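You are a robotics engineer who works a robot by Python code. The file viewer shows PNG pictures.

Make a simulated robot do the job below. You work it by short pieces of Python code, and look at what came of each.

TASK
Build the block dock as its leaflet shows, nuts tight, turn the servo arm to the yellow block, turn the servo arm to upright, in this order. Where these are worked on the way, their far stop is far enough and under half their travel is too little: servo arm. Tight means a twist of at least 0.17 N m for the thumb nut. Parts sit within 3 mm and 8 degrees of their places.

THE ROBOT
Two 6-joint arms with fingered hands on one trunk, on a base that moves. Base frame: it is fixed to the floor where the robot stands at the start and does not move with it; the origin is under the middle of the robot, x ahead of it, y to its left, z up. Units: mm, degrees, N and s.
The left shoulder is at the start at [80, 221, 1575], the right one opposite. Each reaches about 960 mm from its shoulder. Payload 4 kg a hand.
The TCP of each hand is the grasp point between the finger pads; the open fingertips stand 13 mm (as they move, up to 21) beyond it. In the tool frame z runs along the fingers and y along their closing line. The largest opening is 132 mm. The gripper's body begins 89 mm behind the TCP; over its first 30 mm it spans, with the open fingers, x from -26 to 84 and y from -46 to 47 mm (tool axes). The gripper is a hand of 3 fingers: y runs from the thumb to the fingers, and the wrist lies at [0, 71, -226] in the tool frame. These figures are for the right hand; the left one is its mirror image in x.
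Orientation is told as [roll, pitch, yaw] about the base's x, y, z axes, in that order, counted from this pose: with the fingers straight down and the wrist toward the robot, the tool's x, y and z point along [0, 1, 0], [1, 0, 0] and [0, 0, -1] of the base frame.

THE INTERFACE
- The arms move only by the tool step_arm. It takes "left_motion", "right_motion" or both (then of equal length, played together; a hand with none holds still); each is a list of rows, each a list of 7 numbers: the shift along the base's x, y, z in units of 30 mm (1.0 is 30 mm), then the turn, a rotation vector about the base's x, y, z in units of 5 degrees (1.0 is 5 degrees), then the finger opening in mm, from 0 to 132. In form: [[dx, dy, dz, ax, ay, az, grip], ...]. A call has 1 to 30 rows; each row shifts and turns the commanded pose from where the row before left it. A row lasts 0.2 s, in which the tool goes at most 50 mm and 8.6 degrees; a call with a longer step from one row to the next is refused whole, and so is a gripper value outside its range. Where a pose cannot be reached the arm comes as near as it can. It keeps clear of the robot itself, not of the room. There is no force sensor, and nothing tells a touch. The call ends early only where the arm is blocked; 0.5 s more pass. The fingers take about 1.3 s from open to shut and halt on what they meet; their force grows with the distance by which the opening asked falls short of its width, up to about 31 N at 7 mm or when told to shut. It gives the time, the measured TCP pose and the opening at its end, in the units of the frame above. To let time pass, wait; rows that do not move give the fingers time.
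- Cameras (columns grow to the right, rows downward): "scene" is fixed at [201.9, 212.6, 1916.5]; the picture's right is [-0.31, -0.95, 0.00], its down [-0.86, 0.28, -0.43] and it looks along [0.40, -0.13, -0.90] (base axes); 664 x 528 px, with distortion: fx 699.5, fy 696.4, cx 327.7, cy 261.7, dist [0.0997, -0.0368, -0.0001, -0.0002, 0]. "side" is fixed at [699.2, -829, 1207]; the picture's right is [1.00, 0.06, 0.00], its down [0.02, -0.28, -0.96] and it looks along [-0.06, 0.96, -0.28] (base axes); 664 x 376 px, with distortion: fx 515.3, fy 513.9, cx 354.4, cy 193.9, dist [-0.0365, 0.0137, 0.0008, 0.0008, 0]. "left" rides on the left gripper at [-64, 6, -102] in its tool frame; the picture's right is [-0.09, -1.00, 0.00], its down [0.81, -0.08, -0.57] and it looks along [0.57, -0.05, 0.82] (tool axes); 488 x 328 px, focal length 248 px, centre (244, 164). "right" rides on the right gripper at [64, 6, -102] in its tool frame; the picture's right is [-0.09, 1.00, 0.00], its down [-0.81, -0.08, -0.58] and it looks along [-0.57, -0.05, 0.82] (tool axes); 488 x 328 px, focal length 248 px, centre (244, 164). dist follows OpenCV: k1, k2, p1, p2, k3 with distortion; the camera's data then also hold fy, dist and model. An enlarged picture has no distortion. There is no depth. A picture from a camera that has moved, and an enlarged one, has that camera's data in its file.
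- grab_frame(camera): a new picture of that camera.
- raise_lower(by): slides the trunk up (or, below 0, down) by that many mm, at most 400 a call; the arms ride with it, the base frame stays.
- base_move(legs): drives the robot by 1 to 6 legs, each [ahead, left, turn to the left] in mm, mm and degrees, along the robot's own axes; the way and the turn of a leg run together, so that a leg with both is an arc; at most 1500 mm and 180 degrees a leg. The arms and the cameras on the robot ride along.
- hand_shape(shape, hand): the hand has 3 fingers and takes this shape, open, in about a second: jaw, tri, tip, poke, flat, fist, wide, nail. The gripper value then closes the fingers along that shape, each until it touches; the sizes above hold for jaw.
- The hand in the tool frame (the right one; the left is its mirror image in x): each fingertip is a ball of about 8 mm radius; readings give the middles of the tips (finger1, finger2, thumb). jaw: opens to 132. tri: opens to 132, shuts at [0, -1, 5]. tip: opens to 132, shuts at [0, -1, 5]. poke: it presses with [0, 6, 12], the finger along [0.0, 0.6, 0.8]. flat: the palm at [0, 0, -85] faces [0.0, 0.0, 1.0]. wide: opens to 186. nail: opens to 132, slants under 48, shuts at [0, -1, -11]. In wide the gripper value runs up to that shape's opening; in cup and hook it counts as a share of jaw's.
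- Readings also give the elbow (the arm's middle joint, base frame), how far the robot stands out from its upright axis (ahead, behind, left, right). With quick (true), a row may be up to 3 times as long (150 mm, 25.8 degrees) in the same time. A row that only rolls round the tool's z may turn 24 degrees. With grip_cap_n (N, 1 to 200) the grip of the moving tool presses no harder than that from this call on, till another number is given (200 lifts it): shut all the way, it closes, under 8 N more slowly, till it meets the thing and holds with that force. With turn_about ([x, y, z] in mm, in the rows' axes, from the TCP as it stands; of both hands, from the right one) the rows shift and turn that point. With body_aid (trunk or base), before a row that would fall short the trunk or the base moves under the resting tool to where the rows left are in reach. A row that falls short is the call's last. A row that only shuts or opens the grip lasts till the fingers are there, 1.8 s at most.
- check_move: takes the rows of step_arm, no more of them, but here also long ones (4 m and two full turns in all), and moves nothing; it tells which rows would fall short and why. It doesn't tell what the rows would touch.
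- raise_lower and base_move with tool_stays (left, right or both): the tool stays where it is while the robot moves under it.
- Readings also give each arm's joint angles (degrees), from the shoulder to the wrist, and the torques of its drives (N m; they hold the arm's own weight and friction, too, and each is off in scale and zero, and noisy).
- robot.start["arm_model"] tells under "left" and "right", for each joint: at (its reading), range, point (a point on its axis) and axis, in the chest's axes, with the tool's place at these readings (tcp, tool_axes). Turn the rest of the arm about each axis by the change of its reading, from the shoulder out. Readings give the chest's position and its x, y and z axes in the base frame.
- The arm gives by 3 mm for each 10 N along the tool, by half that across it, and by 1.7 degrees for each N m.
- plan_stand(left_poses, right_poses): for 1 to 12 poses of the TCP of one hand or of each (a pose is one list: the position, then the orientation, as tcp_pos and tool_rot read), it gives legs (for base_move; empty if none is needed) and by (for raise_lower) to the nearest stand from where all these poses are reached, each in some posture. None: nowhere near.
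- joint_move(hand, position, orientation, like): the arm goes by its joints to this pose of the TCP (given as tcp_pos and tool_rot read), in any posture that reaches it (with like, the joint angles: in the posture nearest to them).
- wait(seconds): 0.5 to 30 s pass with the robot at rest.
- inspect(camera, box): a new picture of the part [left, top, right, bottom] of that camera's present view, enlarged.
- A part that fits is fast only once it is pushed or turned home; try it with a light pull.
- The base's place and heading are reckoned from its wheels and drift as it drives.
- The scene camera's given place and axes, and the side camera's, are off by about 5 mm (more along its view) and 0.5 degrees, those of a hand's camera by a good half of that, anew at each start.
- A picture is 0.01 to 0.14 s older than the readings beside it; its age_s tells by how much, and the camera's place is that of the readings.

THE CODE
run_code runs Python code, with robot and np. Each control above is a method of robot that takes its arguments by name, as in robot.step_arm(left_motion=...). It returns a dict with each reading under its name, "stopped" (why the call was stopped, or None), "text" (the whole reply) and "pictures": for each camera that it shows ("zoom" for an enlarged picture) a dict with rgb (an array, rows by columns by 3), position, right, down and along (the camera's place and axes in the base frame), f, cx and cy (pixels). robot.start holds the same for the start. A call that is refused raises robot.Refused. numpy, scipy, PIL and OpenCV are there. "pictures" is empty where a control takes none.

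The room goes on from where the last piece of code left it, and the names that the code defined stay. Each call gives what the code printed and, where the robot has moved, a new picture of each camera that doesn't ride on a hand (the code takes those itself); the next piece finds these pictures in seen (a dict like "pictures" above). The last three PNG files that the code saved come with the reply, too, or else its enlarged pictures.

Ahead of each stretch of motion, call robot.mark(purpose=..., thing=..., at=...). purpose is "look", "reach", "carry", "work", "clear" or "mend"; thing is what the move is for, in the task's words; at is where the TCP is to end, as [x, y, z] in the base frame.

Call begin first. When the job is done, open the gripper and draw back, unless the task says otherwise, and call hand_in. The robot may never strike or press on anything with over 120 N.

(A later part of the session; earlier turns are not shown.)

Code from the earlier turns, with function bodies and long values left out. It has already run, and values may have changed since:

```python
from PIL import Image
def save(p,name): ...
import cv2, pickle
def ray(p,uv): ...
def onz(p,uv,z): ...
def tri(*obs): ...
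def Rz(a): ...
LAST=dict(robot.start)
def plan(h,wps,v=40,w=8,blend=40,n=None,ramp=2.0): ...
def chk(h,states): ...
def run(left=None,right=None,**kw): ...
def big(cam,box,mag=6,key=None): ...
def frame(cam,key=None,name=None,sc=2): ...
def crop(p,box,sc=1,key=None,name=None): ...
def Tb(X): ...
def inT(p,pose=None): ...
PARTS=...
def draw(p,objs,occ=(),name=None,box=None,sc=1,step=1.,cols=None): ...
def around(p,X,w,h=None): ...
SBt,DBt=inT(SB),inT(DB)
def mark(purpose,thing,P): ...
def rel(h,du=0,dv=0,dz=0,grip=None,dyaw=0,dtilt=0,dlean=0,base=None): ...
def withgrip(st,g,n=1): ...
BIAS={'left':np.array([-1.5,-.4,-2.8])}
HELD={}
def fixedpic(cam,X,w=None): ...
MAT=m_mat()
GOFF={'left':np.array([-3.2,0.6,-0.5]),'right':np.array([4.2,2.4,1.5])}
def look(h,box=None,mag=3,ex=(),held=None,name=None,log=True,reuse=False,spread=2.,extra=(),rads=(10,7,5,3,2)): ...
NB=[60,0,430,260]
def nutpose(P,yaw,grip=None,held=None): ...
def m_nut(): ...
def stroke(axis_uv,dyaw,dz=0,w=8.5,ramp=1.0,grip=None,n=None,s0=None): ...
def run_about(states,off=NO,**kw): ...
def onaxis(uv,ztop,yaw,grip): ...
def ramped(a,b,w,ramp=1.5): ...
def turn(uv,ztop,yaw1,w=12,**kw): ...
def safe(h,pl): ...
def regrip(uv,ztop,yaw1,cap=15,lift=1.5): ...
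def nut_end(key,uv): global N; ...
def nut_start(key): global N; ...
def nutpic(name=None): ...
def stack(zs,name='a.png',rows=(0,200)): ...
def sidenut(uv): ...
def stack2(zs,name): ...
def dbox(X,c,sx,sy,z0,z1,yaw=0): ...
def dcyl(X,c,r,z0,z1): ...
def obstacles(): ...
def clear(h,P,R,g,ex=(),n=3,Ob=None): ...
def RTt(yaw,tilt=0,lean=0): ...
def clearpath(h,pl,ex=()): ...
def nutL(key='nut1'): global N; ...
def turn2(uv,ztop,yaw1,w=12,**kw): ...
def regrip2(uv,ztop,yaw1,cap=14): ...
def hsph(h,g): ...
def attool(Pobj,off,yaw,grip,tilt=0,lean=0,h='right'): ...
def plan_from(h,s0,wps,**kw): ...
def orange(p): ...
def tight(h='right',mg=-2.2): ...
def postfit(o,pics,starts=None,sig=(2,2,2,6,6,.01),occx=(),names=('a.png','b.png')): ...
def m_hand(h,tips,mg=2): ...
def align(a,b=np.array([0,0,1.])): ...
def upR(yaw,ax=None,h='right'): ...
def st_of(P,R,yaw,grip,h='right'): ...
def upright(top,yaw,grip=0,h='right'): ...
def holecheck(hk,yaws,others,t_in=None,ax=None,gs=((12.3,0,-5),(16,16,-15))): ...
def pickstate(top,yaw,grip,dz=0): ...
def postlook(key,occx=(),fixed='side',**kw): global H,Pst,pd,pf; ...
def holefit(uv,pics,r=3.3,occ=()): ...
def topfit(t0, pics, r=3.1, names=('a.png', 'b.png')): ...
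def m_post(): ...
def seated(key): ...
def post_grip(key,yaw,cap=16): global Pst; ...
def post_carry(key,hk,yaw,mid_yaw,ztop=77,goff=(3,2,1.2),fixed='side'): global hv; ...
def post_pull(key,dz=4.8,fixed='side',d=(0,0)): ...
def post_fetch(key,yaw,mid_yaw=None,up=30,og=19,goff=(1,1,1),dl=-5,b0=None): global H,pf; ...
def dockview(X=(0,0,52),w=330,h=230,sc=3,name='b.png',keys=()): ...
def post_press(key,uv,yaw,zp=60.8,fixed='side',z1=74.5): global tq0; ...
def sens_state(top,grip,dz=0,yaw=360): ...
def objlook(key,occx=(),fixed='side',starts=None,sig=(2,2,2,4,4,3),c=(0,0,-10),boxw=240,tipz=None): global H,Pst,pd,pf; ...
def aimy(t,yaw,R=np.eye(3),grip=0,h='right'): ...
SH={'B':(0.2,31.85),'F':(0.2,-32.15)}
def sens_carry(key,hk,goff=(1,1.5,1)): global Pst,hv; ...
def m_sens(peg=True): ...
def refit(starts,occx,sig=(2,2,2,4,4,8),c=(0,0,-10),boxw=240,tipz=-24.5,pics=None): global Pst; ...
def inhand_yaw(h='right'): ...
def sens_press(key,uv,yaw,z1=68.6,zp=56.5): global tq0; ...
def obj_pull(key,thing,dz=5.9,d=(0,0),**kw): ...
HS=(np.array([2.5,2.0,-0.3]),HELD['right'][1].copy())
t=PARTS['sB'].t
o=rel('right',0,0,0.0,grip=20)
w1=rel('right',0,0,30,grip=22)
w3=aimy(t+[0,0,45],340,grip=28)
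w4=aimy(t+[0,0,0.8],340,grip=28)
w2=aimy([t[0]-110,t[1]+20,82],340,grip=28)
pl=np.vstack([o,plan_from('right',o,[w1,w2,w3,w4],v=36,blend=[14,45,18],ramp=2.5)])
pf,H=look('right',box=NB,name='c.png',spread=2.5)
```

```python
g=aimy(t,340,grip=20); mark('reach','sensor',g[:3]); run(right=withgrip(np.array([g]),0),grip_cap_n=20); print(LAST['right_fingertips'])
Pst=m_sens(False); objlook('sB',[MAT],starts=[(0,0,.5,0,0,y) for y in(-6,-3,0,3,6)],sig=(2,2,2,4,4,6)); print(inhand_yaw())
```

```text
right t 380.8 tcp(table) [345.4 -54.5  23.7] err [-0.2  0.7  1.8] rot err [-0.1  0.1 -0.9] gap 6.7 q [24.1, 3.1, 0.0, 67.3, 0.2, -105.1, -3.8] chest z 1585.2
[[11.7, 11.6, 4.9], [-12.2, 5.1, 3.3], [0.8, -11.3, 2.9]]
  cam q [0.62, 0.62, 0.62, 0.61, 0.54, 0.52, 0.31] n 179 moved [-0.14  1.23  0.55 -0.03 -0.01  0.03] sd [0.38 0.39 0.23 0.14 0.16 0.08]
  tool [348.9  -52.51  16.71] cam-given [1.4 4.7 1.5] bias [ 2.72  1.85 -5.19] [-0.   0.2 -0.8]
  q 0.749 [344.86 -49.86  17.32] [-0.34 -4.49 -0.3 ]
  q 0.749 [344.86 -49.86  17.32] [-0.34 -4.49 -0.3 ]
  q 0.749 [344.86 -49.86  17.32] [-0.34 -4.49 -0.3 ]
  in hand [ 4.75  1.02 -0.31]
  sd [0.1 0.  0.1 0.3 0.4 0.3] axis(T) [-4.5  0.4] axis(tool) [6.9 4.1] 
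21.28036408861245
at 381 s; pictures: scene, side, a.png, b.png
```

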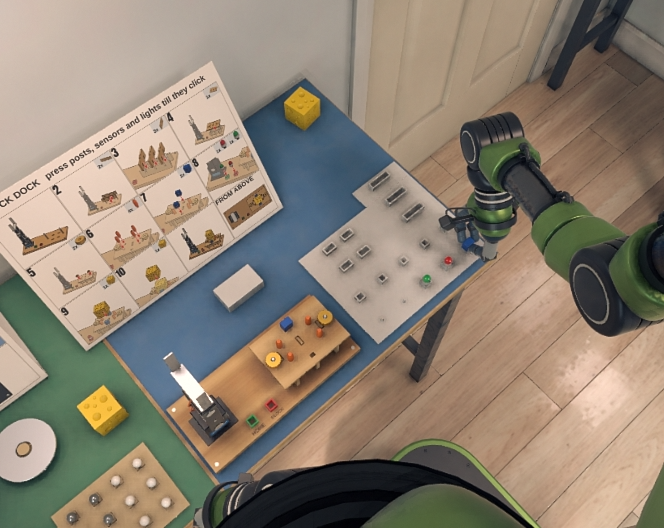

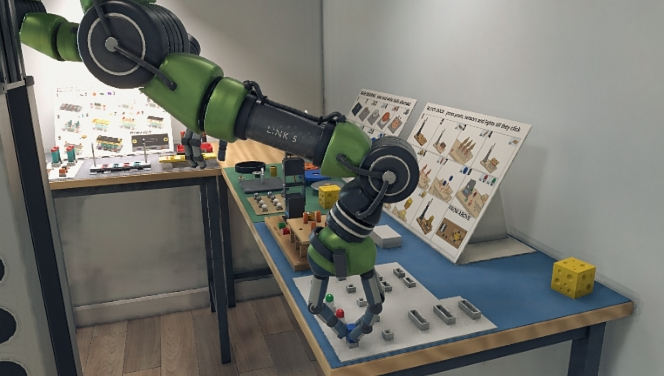

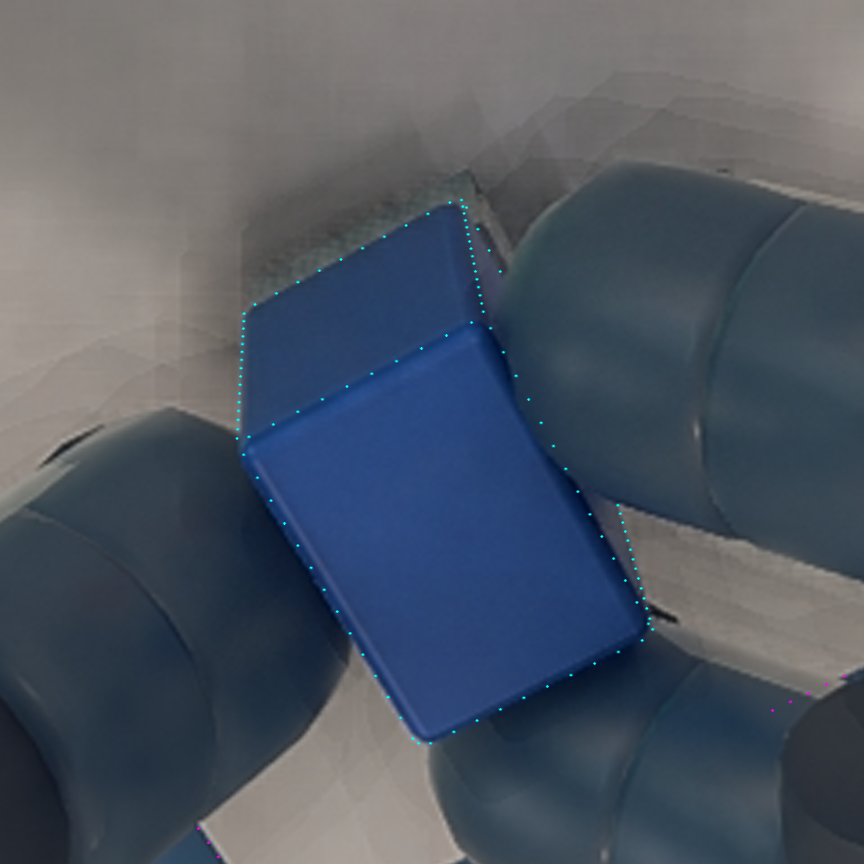

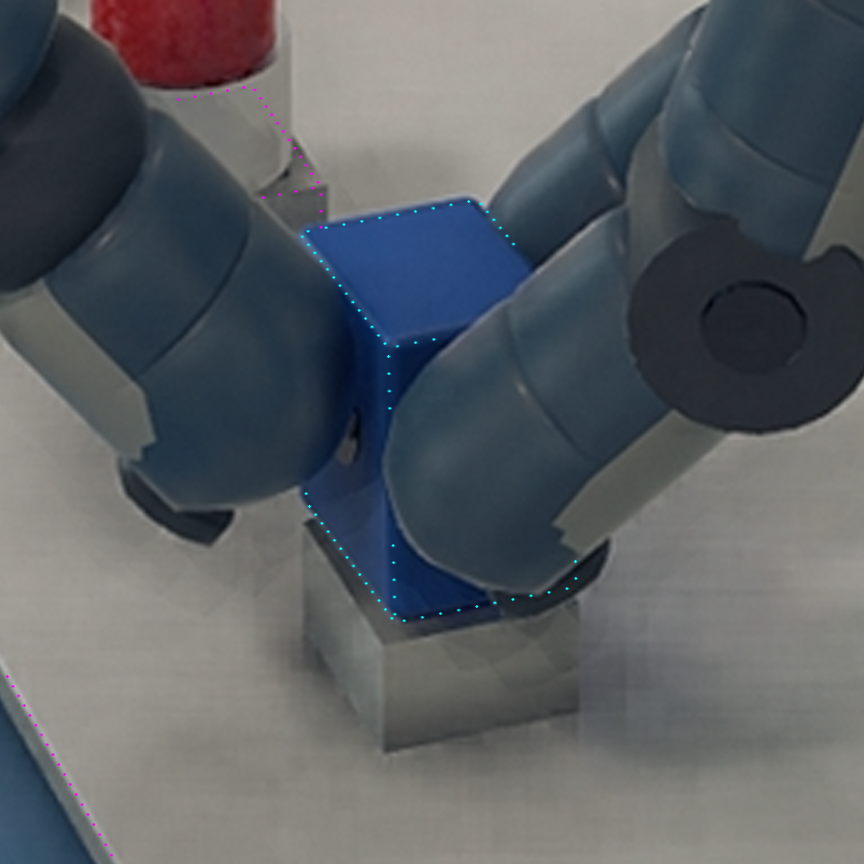

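```python
hv=SH['F']; w1=rel('right',0,0,45,dyaw=6); BIAS['right']=np.array([2.9,1.1,-4.4])
HELD['right']=(np.array([4.6,1.4,-0.5]),HELD['right'][1]@Rz(3))
w2=aimy([235,-50,80],425,Rz(90)); w2[5]-=3; w25=aimy([110,-42,98],485,Rz(150)); w3=aimy([*hv,98],516,Rz(180)); w4=aimy([*hv,71.5],516,Rz(180))
pl=plan('right',[w1,w2,w25,w3,w4],v=32,w=8.3,blend=[20,40,40,14],ramp=2.5); chk('right',pl)
pl_=pl.copy(); pl_[:,6]=8; clearpath('right',pl_,('table','sB')); print(w4)
Ob=obstacles()
for g_ in((11,5,-11),20): print(clear('right',Tb(w4[:3])+BIAS['right']-[0,0,9.7],RTt(*w4[3:6]),g_,('sB',),4))
```

```text
right 25 rows; qmin [ -45.   -5.    0.   68.  -37. -113. -107.] qmax [ 24.   4.   0.  88.  -1. -74.  -5.] maxstep 6.0
  clear [('post2', (12.0, 24)), ('deck', (12.4, 24)), ('post3', (14.6, 24)), ('post4', (21.8, 24)), ('nut2', (29.3, 21))]
[545.4 130.4 882.8 516.5   7.1  -4.    0. ]
[(2.2, 'deck'), (7.9, 'post2'), (12.9, 'post3'), (18.8, 'post4')]
[(2.9, 'deck'), (11.0, 'post3'), (13.6, 'post4'), (15.6, 'post2')]
at 381 s; pictures: none, as the robot has not moved
```

```python
safe('right',pl); mark('carry','sensor',w4[:3]); run(right=pl); print(LAST['right_fingertips'])
OCC=[PARTS['deck'],PARTS['nut2'],PARTS['post3']]
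Pst=m_sens(True); GOFF['right']=np.array([4,0,1.]); objlook('sB',OCC,tipz=-25.3,starts=[(0,0,0,0,b,y) for y in(-6,0,6) for b in(-3,3)],sig=(2,2,2,4,4,6)); print(inhand_yaw())
```

```text
right t 386.3 tcp(table) [ -9.1 -30.5  75.6] err [-0.3  2.9  0.8] rot err [ 0.1  0.  -0.8] gap 5.9 q [-45.2, 3.7, 0.0, 75.5, -37.3, -74.5, -104.6] chest z 1583.8
[[12.1, 11.0, 4.0], [-12.3, 3.9, 4.1], [-0.2, -9.5, 2.9]]
  cam q [0.71, 0.71, 0.71, 0.71, 0.71, 0.7, 0.32] n 565 moved [-1.09  0.01  0.4   0.16  0.18  0.29] sd [0.2  0.18 0.11 0.07 0.07 0.05]
  tool [ -5.19 -28.64  70.26] cam-given [2.9 0.  1.4] bias [ 1.05  1.52 -4.49] [-0.   0.1 -0.4]
  q 0.765 [ -1.69 -32.7   71.33] [  -1.08    1.98 -179.03]
  q 0.765 [ -1.69 -32.7   71.33] [  -1.08    1.98 -179.02]
  q 0.765 [ -1.69 -32.7   71.33] [  -1.08    1.98 -179.01]
  in hand [ 4.94  2.32 -0.31]
  sd [0.1 0.1 0.1 0.4 0.4 0.4] axis(T) [-2.  -1.1] axis(tool) [5.6 5.9] ('tip', array([ -0.8, -32.2,  46. ]))
24.834191010848222
at 386 s; pictures: scene, side, a.png, b.png
```

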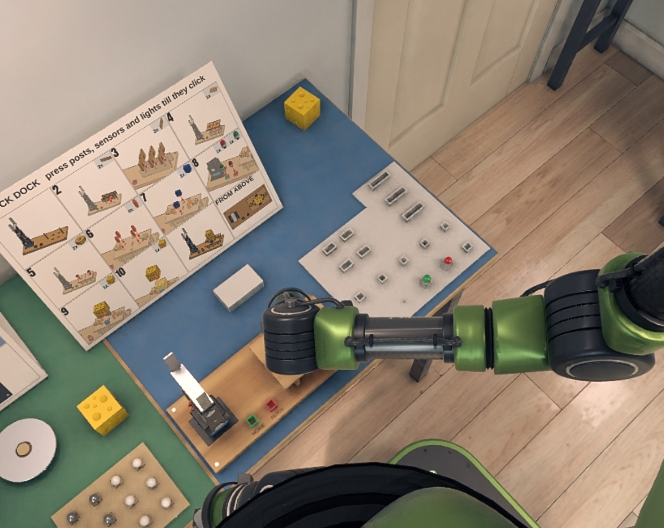

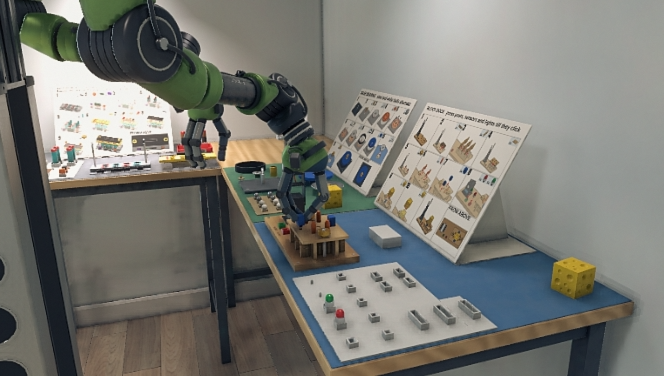

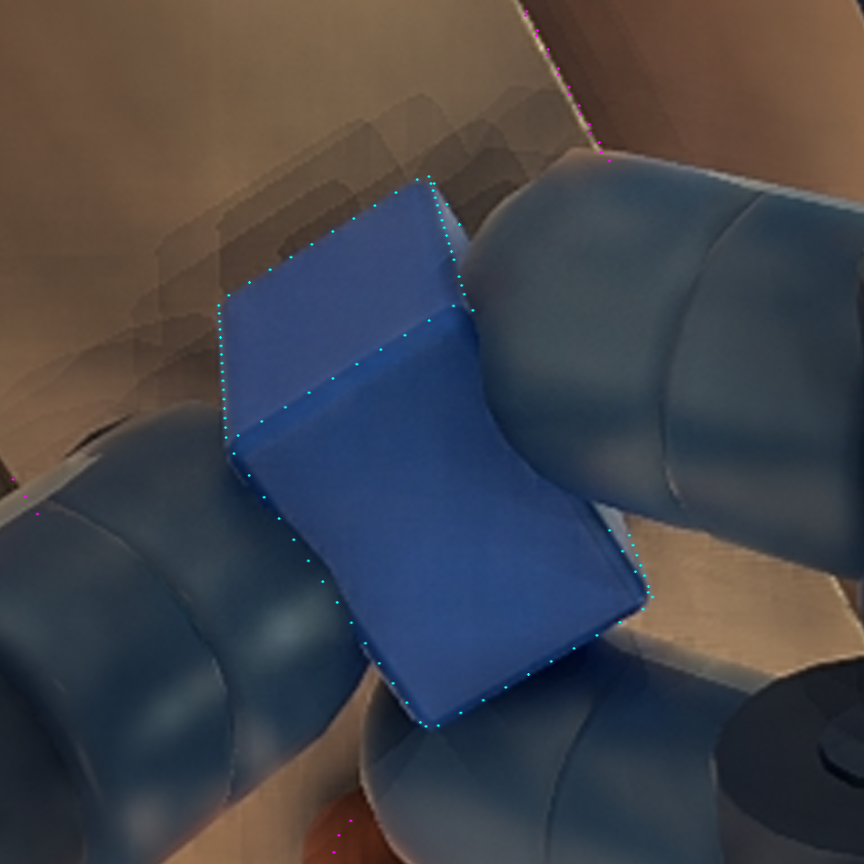

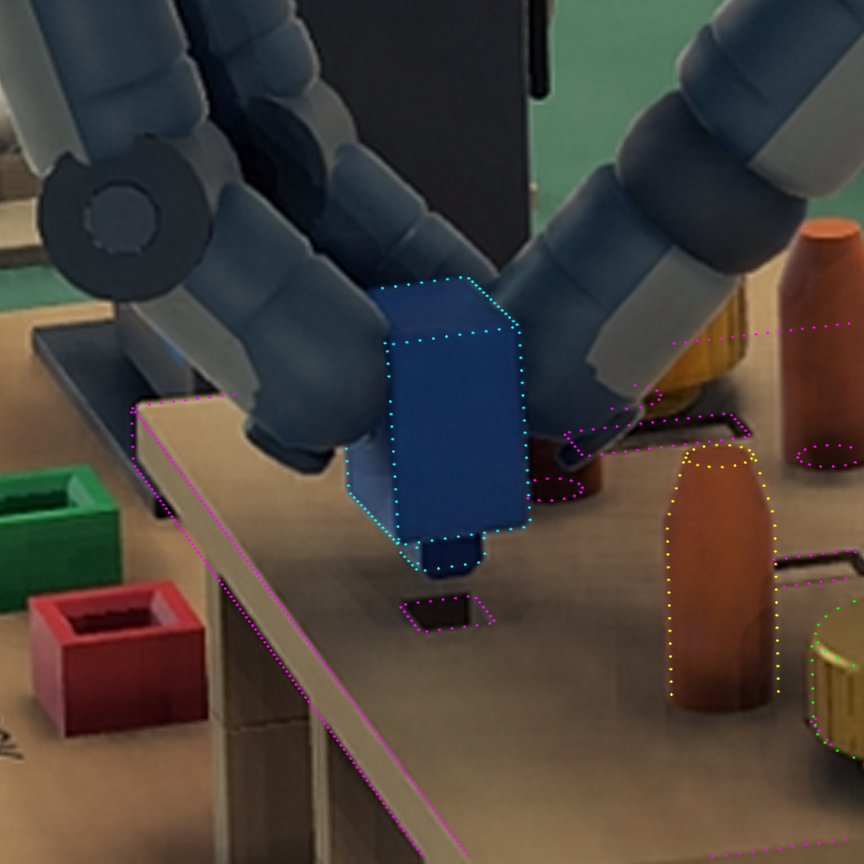

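```python
tq0=np.array(LAST['right_joint torques']); w1=aimy([0.25,-32.15,68.6],516,Rz(180)); w2=aimy([0.25,-32.15,62.0],516,Rz(180)); mark('carry','sensor',w2[:3])
pl=np.vstack([plan('right',[w1],v=2,w=3,ramp=1),plan_from('right',w1,[w2],v=3,ramp=1)])
run(right=pl); print(LAST['right_fingertips'],np.array(LAST['right_joint torques'])-tq0)
objlook('sB',OCC,starts=[(0,0,z,0,0,0) for z in(0,1,2,3.5)])
```

```text
right t 388.5 tcp(table) [ -5.4 -30.   66.8] err [-0.5  1.1  1.3] rot err [ 0.1 -0.2 -0.9] gap 5.9 q [-43.6, 3.5, 0.0, 74.6, -35.5, -72.5, -104.2] chest z 1583.8
[[12.1, 11.0, 4.0], [-12.3, 3.9, 4.1], [-0.2, -9.5, 2.9]] [ 0.6 -1.3 -0.1 -1.1 -0.1 -0.1  0.1]
  cam q [0.68, 0.68, 0.68, 0.68, 0.68, 0.67, 0.66] n 570 moved [ 0.46  0.04 -0.32  0.07  0.22  0.27] sd [0.15 0.17 0.1  0.07 0.05 0.04]
  tool [ -2.98 -27.62  61.86] cam-given [4.5 0.  0.7] bias [ 1.29  1.95 -3.61] [ 0.1  0.2 -0.6]
  q 0.796 [  0.51 -31.76  63.04] [  0.15  -0.63 179.96]
  q 0.796 [  0.51 -31.76  63.05] [  0.16  -0.63 179.96]
  q 0.796 [  0.51 -31.76  63.05] [  0.16  -0.63 179.96]
  in hand [ 5.    2.35 -0.47]
  sd [0.1 0.1 0.1 0.4 0.4 0.4] axis(T) [0.6 0.1] axis(tool) [6.  5.4]
at 389 s; pictures: scene, side, a.png, b.png
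```

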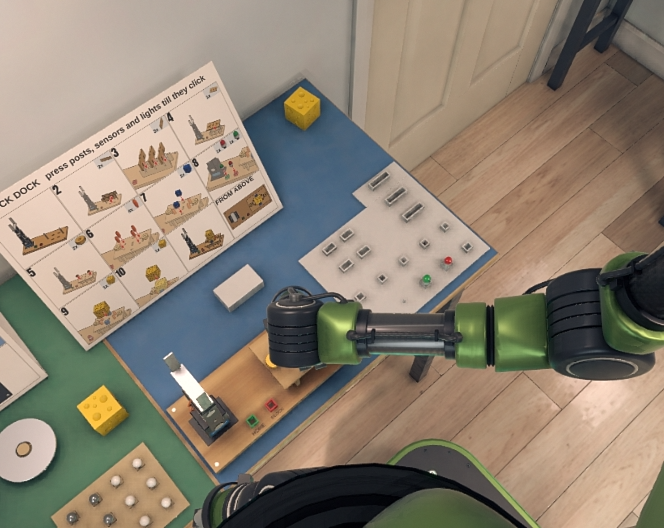

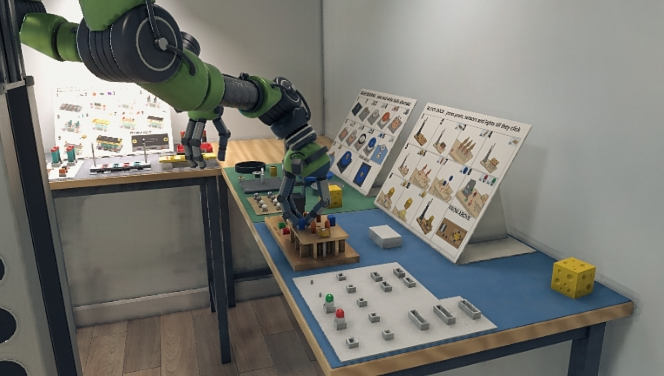

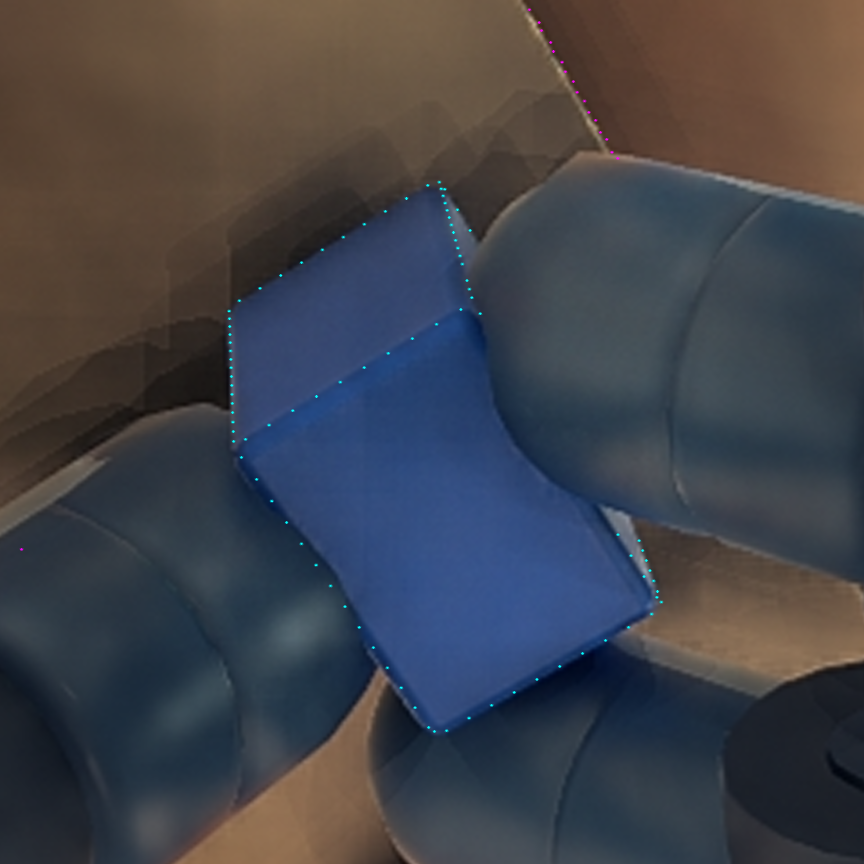

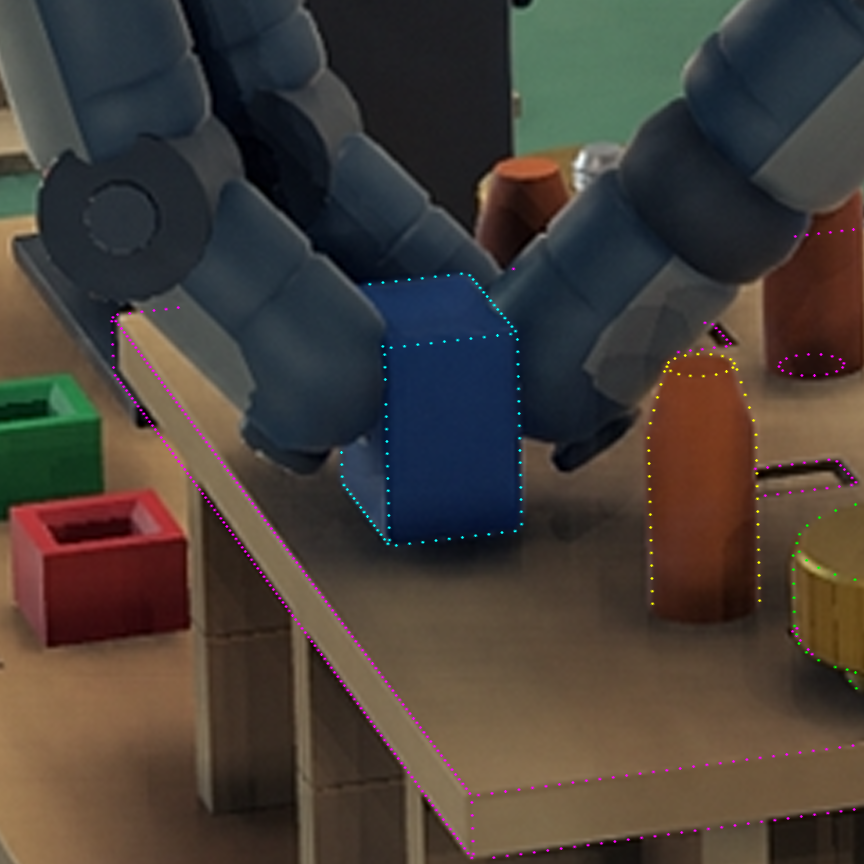

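```python
g=rel('right',-0.1,-0.15,-5.3); mark('work','sensor',g[:3]); run(right=plan('right',[g],v=2.5,ramp=1)); print(np.array(LAST['right_joint torques'])-tq0)
objlook('sB',OCC,starts=[(0,0,z,0,0,0) for z in(0,1,2)])
if Pst.t[2]<62.3: obj_pull('sB','sensor',float(BIAS['right'][2]+4.5+1.6))
```

```text
right t 389.6 tcp(table) [ -6.4 -29.3  64.7] err [0.4 2.  4.5] rot err [ 0.1 -0.2 -0.8] gap 7.1 q [-43.7, 3.7, 0.0, 73.9, -35.7, -72.0, -103.8] chest z 1585.9
[ 0.4 -5.4 -0.5 -4.9  0.2  0.1  0.2]
  cam q [0.67, 0.66, 0.66, 0.66, 0.66, 0.3, 0.23] n 563 moved [-0.44 -0.72 -0.43  0.05  0.24  0.19] sd [0.15 0.17 0.1  0.07 0.05 0.04]
  tool [ -3.   -27.76  59.57] cam-given [ 3.6 -0.7  0.6] bias [ 1.36  1.96 -0.59] [ 0.3  0.3 -0.5]
  q 0.753 [  0.43 -32.22  62.21] [ -0.05  -0.92 179.7 ]
  q 0.753 [  0.43 -32.22  62.22] [ -0.05  -0.92 179.7 ]
  q 0.753 [  0.43 -32.22  62.22] [ -0.05  -0.92 179.7 ]
  in hand [ 5.22  2.81 -1.89]
  sd [0.1 0.1 0.1 0.5 0.4 0.4] axis(T) [ 0.9 -0.1] axis(tool) [6.2 5.3] 
right t 390.7 tcp(table) [ -6.5 -29.7  66.8] err [0.  2.1 1.1] rot err [ 0.2 -0.3 -0.8] gap 7.0 q [-43.6, 3.4, 0.0, 74.6, -35.6, -72.3, -104.0] chest z 1584.6
[[12.1, 11.0, 4.0], [-12.3, 3.9, 4.1], [-0.6, -9.4, 1.8]] [ 0.8 -4.5  0.2 -1.6 -0.2 -1.6 -0.6]
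  cam q [0.67, 0.67, 0.67, 0.67, 0.67, 0.3, 0.26] n 562 moved [-0.03 -1.    0.78  0.07  0.27  0.24] sd [0.15 0.17 0.1  0.07 0.05 0.04]
  tool [ -2.82 -27.82  60.23] cam-given [ 4.  -1.   1.8] bias [ 1.54  1.89 -5.45] [ 0.3  0.3 -0.5]
  q 0.779 [  0.47 -32.22  62.18] [ -0.23  -1.07 179.96]
  q 0.779 [  0.47 -32.22  62.18] [ -0.23  -1.07 179.96]
  q 0.779 [  0.47 -32.22  62.18] [ -0.23  -1.07 179.96]
  in hand [ 5.    2.74 -1.23]
  sd [0.1 0.1 0.1 0.4 0.4 0.4] axis(T) [ 1.1 -0.2] axis(tool) [6.4 5.4]
at 391 s; pictures: scene, side, a.png, b.png
```

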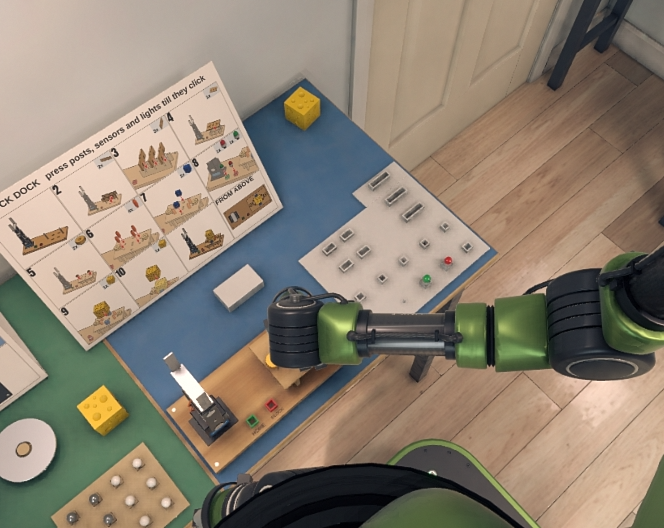

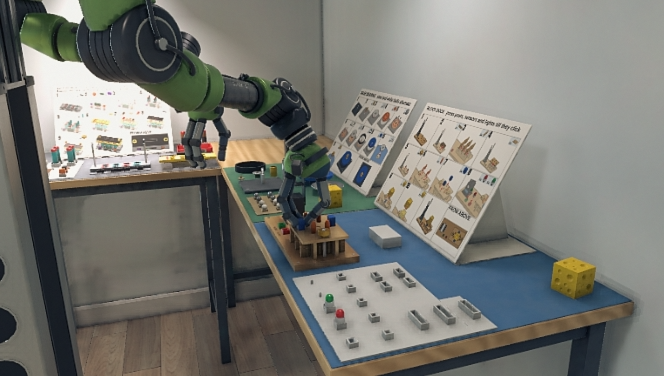

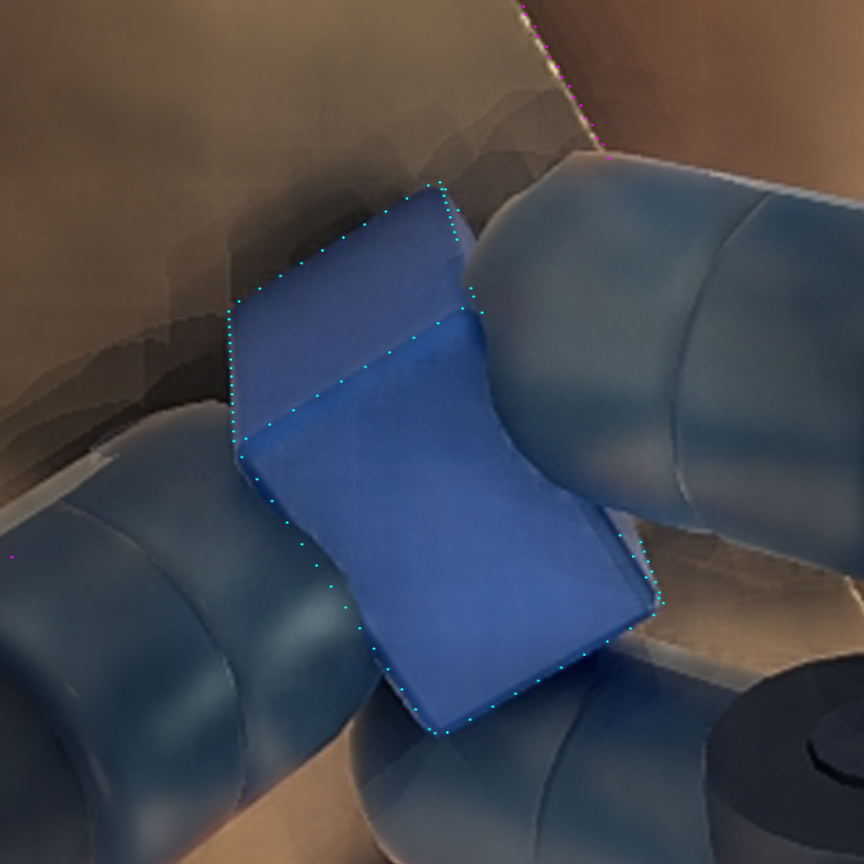

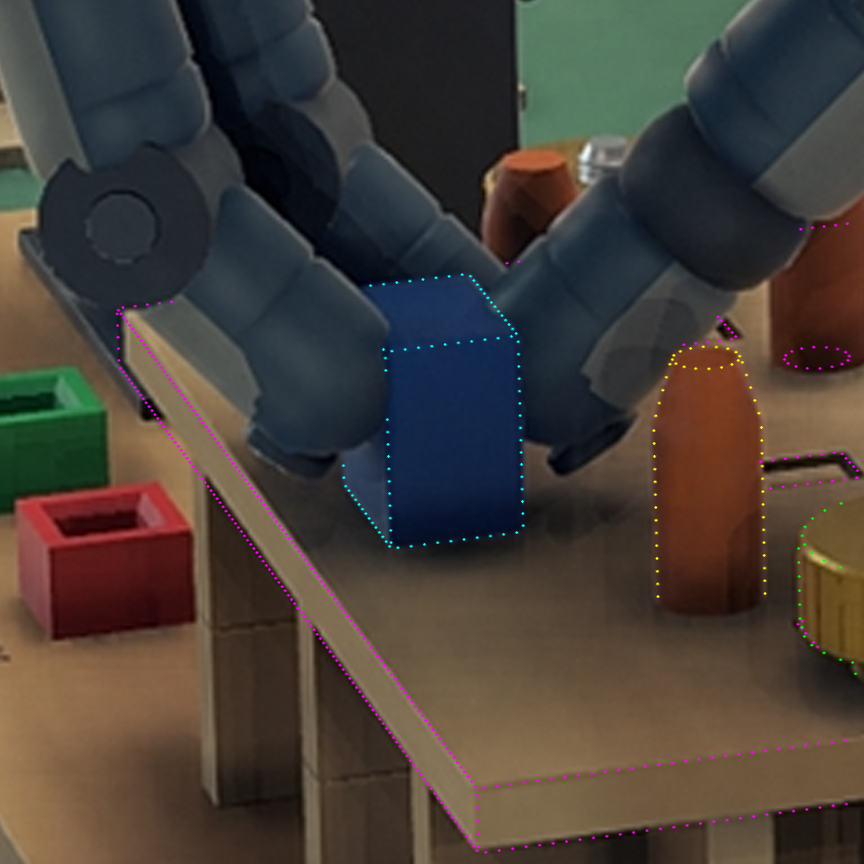

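```python
PARTS['sB']=m_sens(False).at(np.array([0.4,-32.2,62.0]),np.eye(3))
SV_d=inT(big('side',[255,100,330,250],6)); SV_s=inT(big('scene',[150,340,290,450],6))
def grid(p,name,sc=1,step=50):
    im=np.asarray(p['rgb']).astype(np.float32); im=(255*(im/255)**0.6).astype(np.uint8); im=cv2.resize(im,None,fx=sc,fy=sc,interpolation=cv2.INTER_CUBIC); Image.fromarray(im).save(name)
grid(SV_d,'a.png',1.3); grid(SV_s,'b.png',1.2); print(SV_d['rgb'].shape,SV_s['rgb'].shape)
frame('left',name='c.png')
```

```text
(906, 669, 3) (659, 843, 3)
at 391 s; pictures: a.png, b.png, c.png
```

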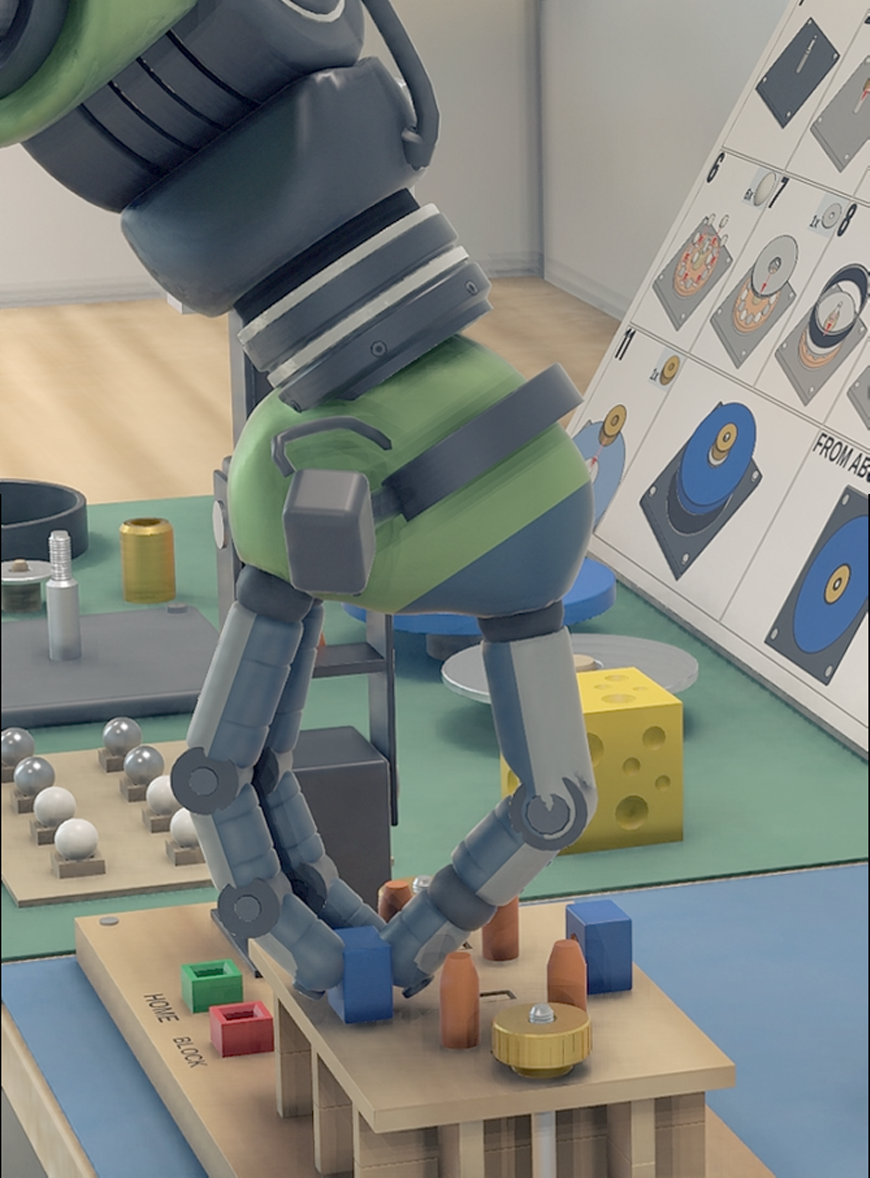

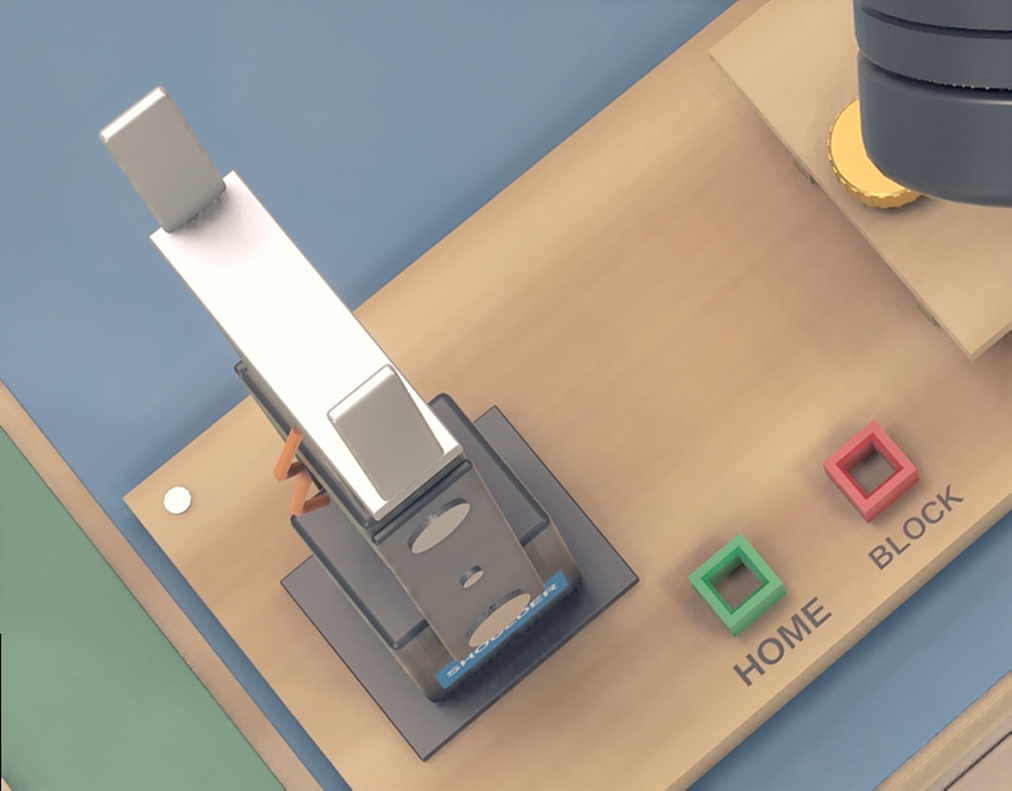

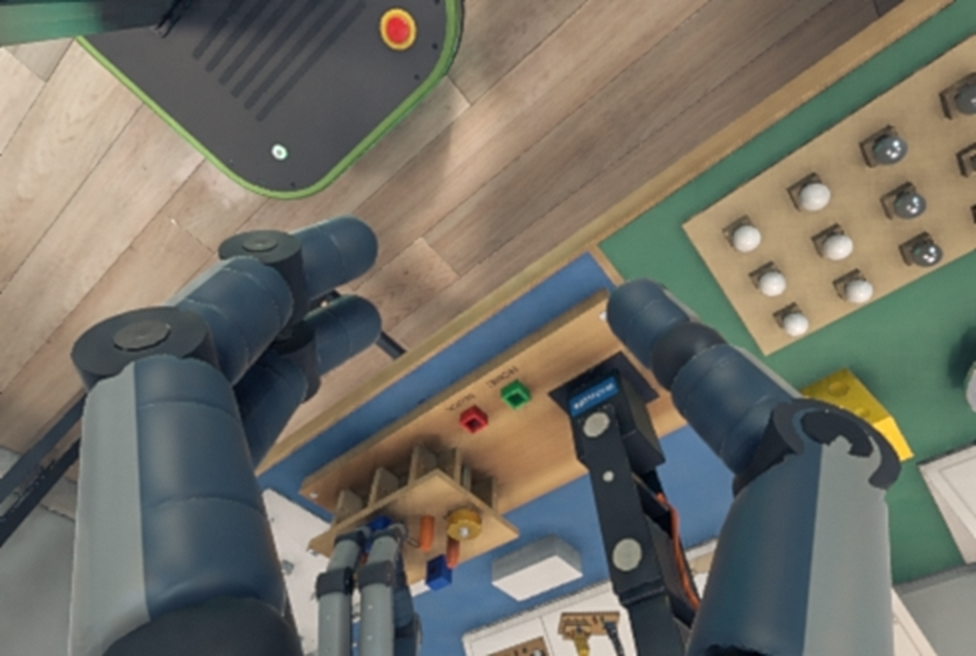

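```python
print(DBt['rgb'].shape)
b=around(DBt,[-180,0,125],330,740); SVc=crop(DBt,b,1.6); grid(SVc,'a.png',1)
for nm,z,pts in(('plate',3,[(497,405),(638,578),(425,759),(280,581)]),('body',52,[(441,393),(552,522),(397,645),(291,520)]),('bar',199,[(233,171),(461,449),(376,517),(150,237)]),('prong',256,[(163,87),(100,136),(391,366),(329,415)])):
    print(nm,[onz(SV_s,np.array(p_)/1.2,z).round(1).tolist() for p_ in pts])
Lb=big('left',[250,160,370,328],4); grid(Lb,'c.png',1.4)
```

```text
(1611, 2122, 3)
plate [[-150.0, 25.5, 3.0], [-150.4, -25.9, 3.0], [-209.4, -26.1, 3.0], [-209.9, 25.9, 3.0]]
body [[-160.0, 20.6, 52.0], [-159.3, -17.1, 52.0], [-199.5, -16.0, 52.0], [-200.4, 19.9, 52.0]]
bar [[-170.4, 34.4, 199.0], [-170.4, -36.1, 199.0], [-189.7, -35.8, 199.0], [-189.6, 34.4, 199.0]]
prong [[-172.9, 33.6, 256.0], [-186.6, 33.7, 256.0], [-173.1, -33.6, 256.0], [-186.3, -33.4, 256.0]]
at 391 s; pictures: a.png, c.png
```

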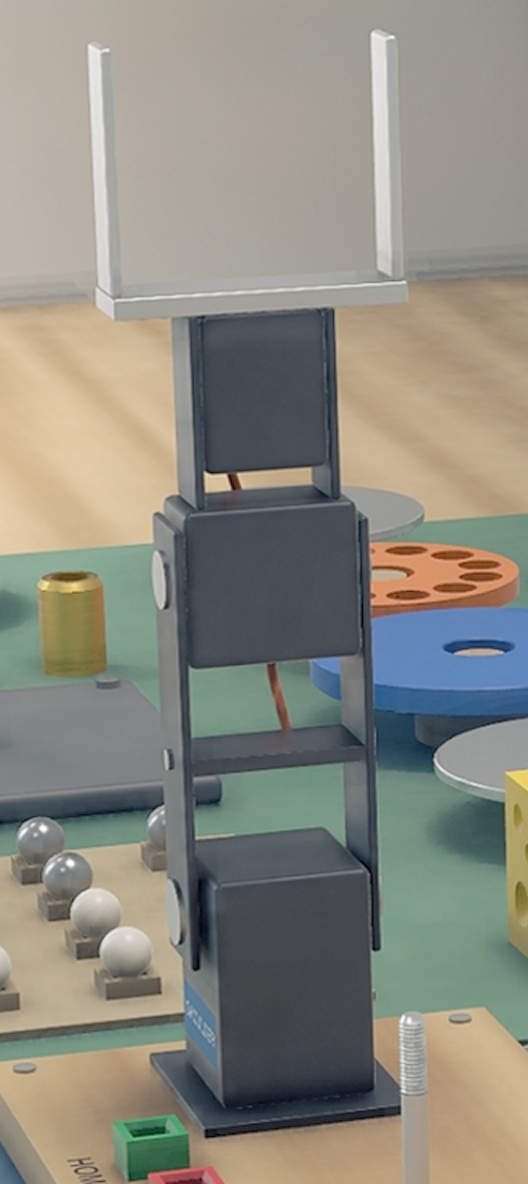

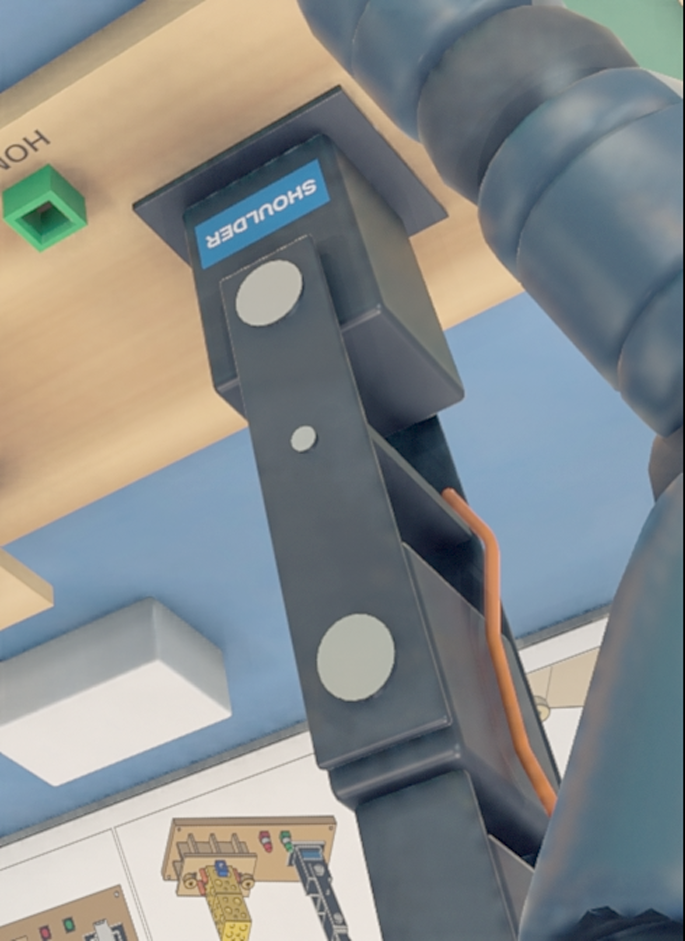

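```python
for nm,a_,b_ in(('pivot',(175,912),(499,620)),('upper',(159,580),(441,525)),('screw',(168,759),(471,577)),('bodyFR',(218,882),(552,522)),('bodyBR',(369,868),(441,393)),('barFR',(114,301),(461,449)),('barBR',(408,281),(233,171))):
    print(nm,tri((SVc,a_),(SV_s,np.array(b_)/1.2)))
def onu(p,uv,u):
    o,d=ray(p,uv); return o+d*(u-o[0])/d[0]
for nm,u_,pts in(('elbowbox',-166,[(186,512),(357,502),(190,667),(359,654)]),('plates',-168,[(180,535),(368,515),(197,970),(380,950)]),('upperbox',-170,[(203,316),(327,310),(205,473),(328,466)]),('upplates',-170,[(190,320),(333,310)]),('shelf',-171,[(194,760),(364,744)]),('prong',-173,[(100,50),(110,50),(385,36),(396,36)])):
    print(nm,[onu(SVc,p_,u_).round(1).tolist() for p_ in pts])
# lights on the mat
q=fixedpic('side',[268,-50,8]); save(crop(q,around(q,[268,-50,6],240,260),4),'a.png'); LQ=crop(q,around(q,[268,-50,6],240,260),4)
draw(q,[PARTS['green'],PARTS['red']],[],'b.png',box=around(q,[268,-50,6],240,260),sc=4,step=1)
```

```text
pivot (array([-180.2,  -24.7,   47.9]), [0.3, 0.3])
upper (array([-179.7,  -25. ,  130.3]), [0.2, 0.2])
screw (array([-180.2,  -24.6,   86.2]), [0.1, 0.1])
bodyFR (array([-159.6,  -18.8,   60.5]), [0.6, 0.6])
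bodyBR (array([-160.3,   18.5,   60. ]), [0.3, 0.3])
barFR (array([-170.4,  -35.6,  198.8]), [0.4, 0.4])
barBR (array([-170.3,   34.6,  199.3]), [0.3, 0.3])
elbowbox [[-166.0, -21.2, 149.1], [-166.0, 19.9, 148.4], [-166.0, -21.6, 112.0], [-166.0, 19.3, 111.6]]
plates [[-168.0, -22.3, 143.3], [-168.0, 23.0, 144.7], [-168.0, -22.3, 36.7], [-168.0, 23.0, 36.8]]
upperbox [[-170.0, -14.5, 194.2], [-170.0, 15.0, 193.8], [-170.0, -15.4, 157.2], [-170.0, 14.1, 156.7]]
upplates [[-170.0, -17.6, 193.5], [-170.0, 16.4, 193.7]]
shelf [[-171.0, -20.4, 87.9], [-171.0, 21.2, 88.0]]
prong [[-173.0, -35.4, 256.1], [-173.0, -33.1, 256.0], [-173.0, 31.5, 256.4], [-173.0, 34.1, 256.3]]
at 391 s; pictures: a.png, b.png
```

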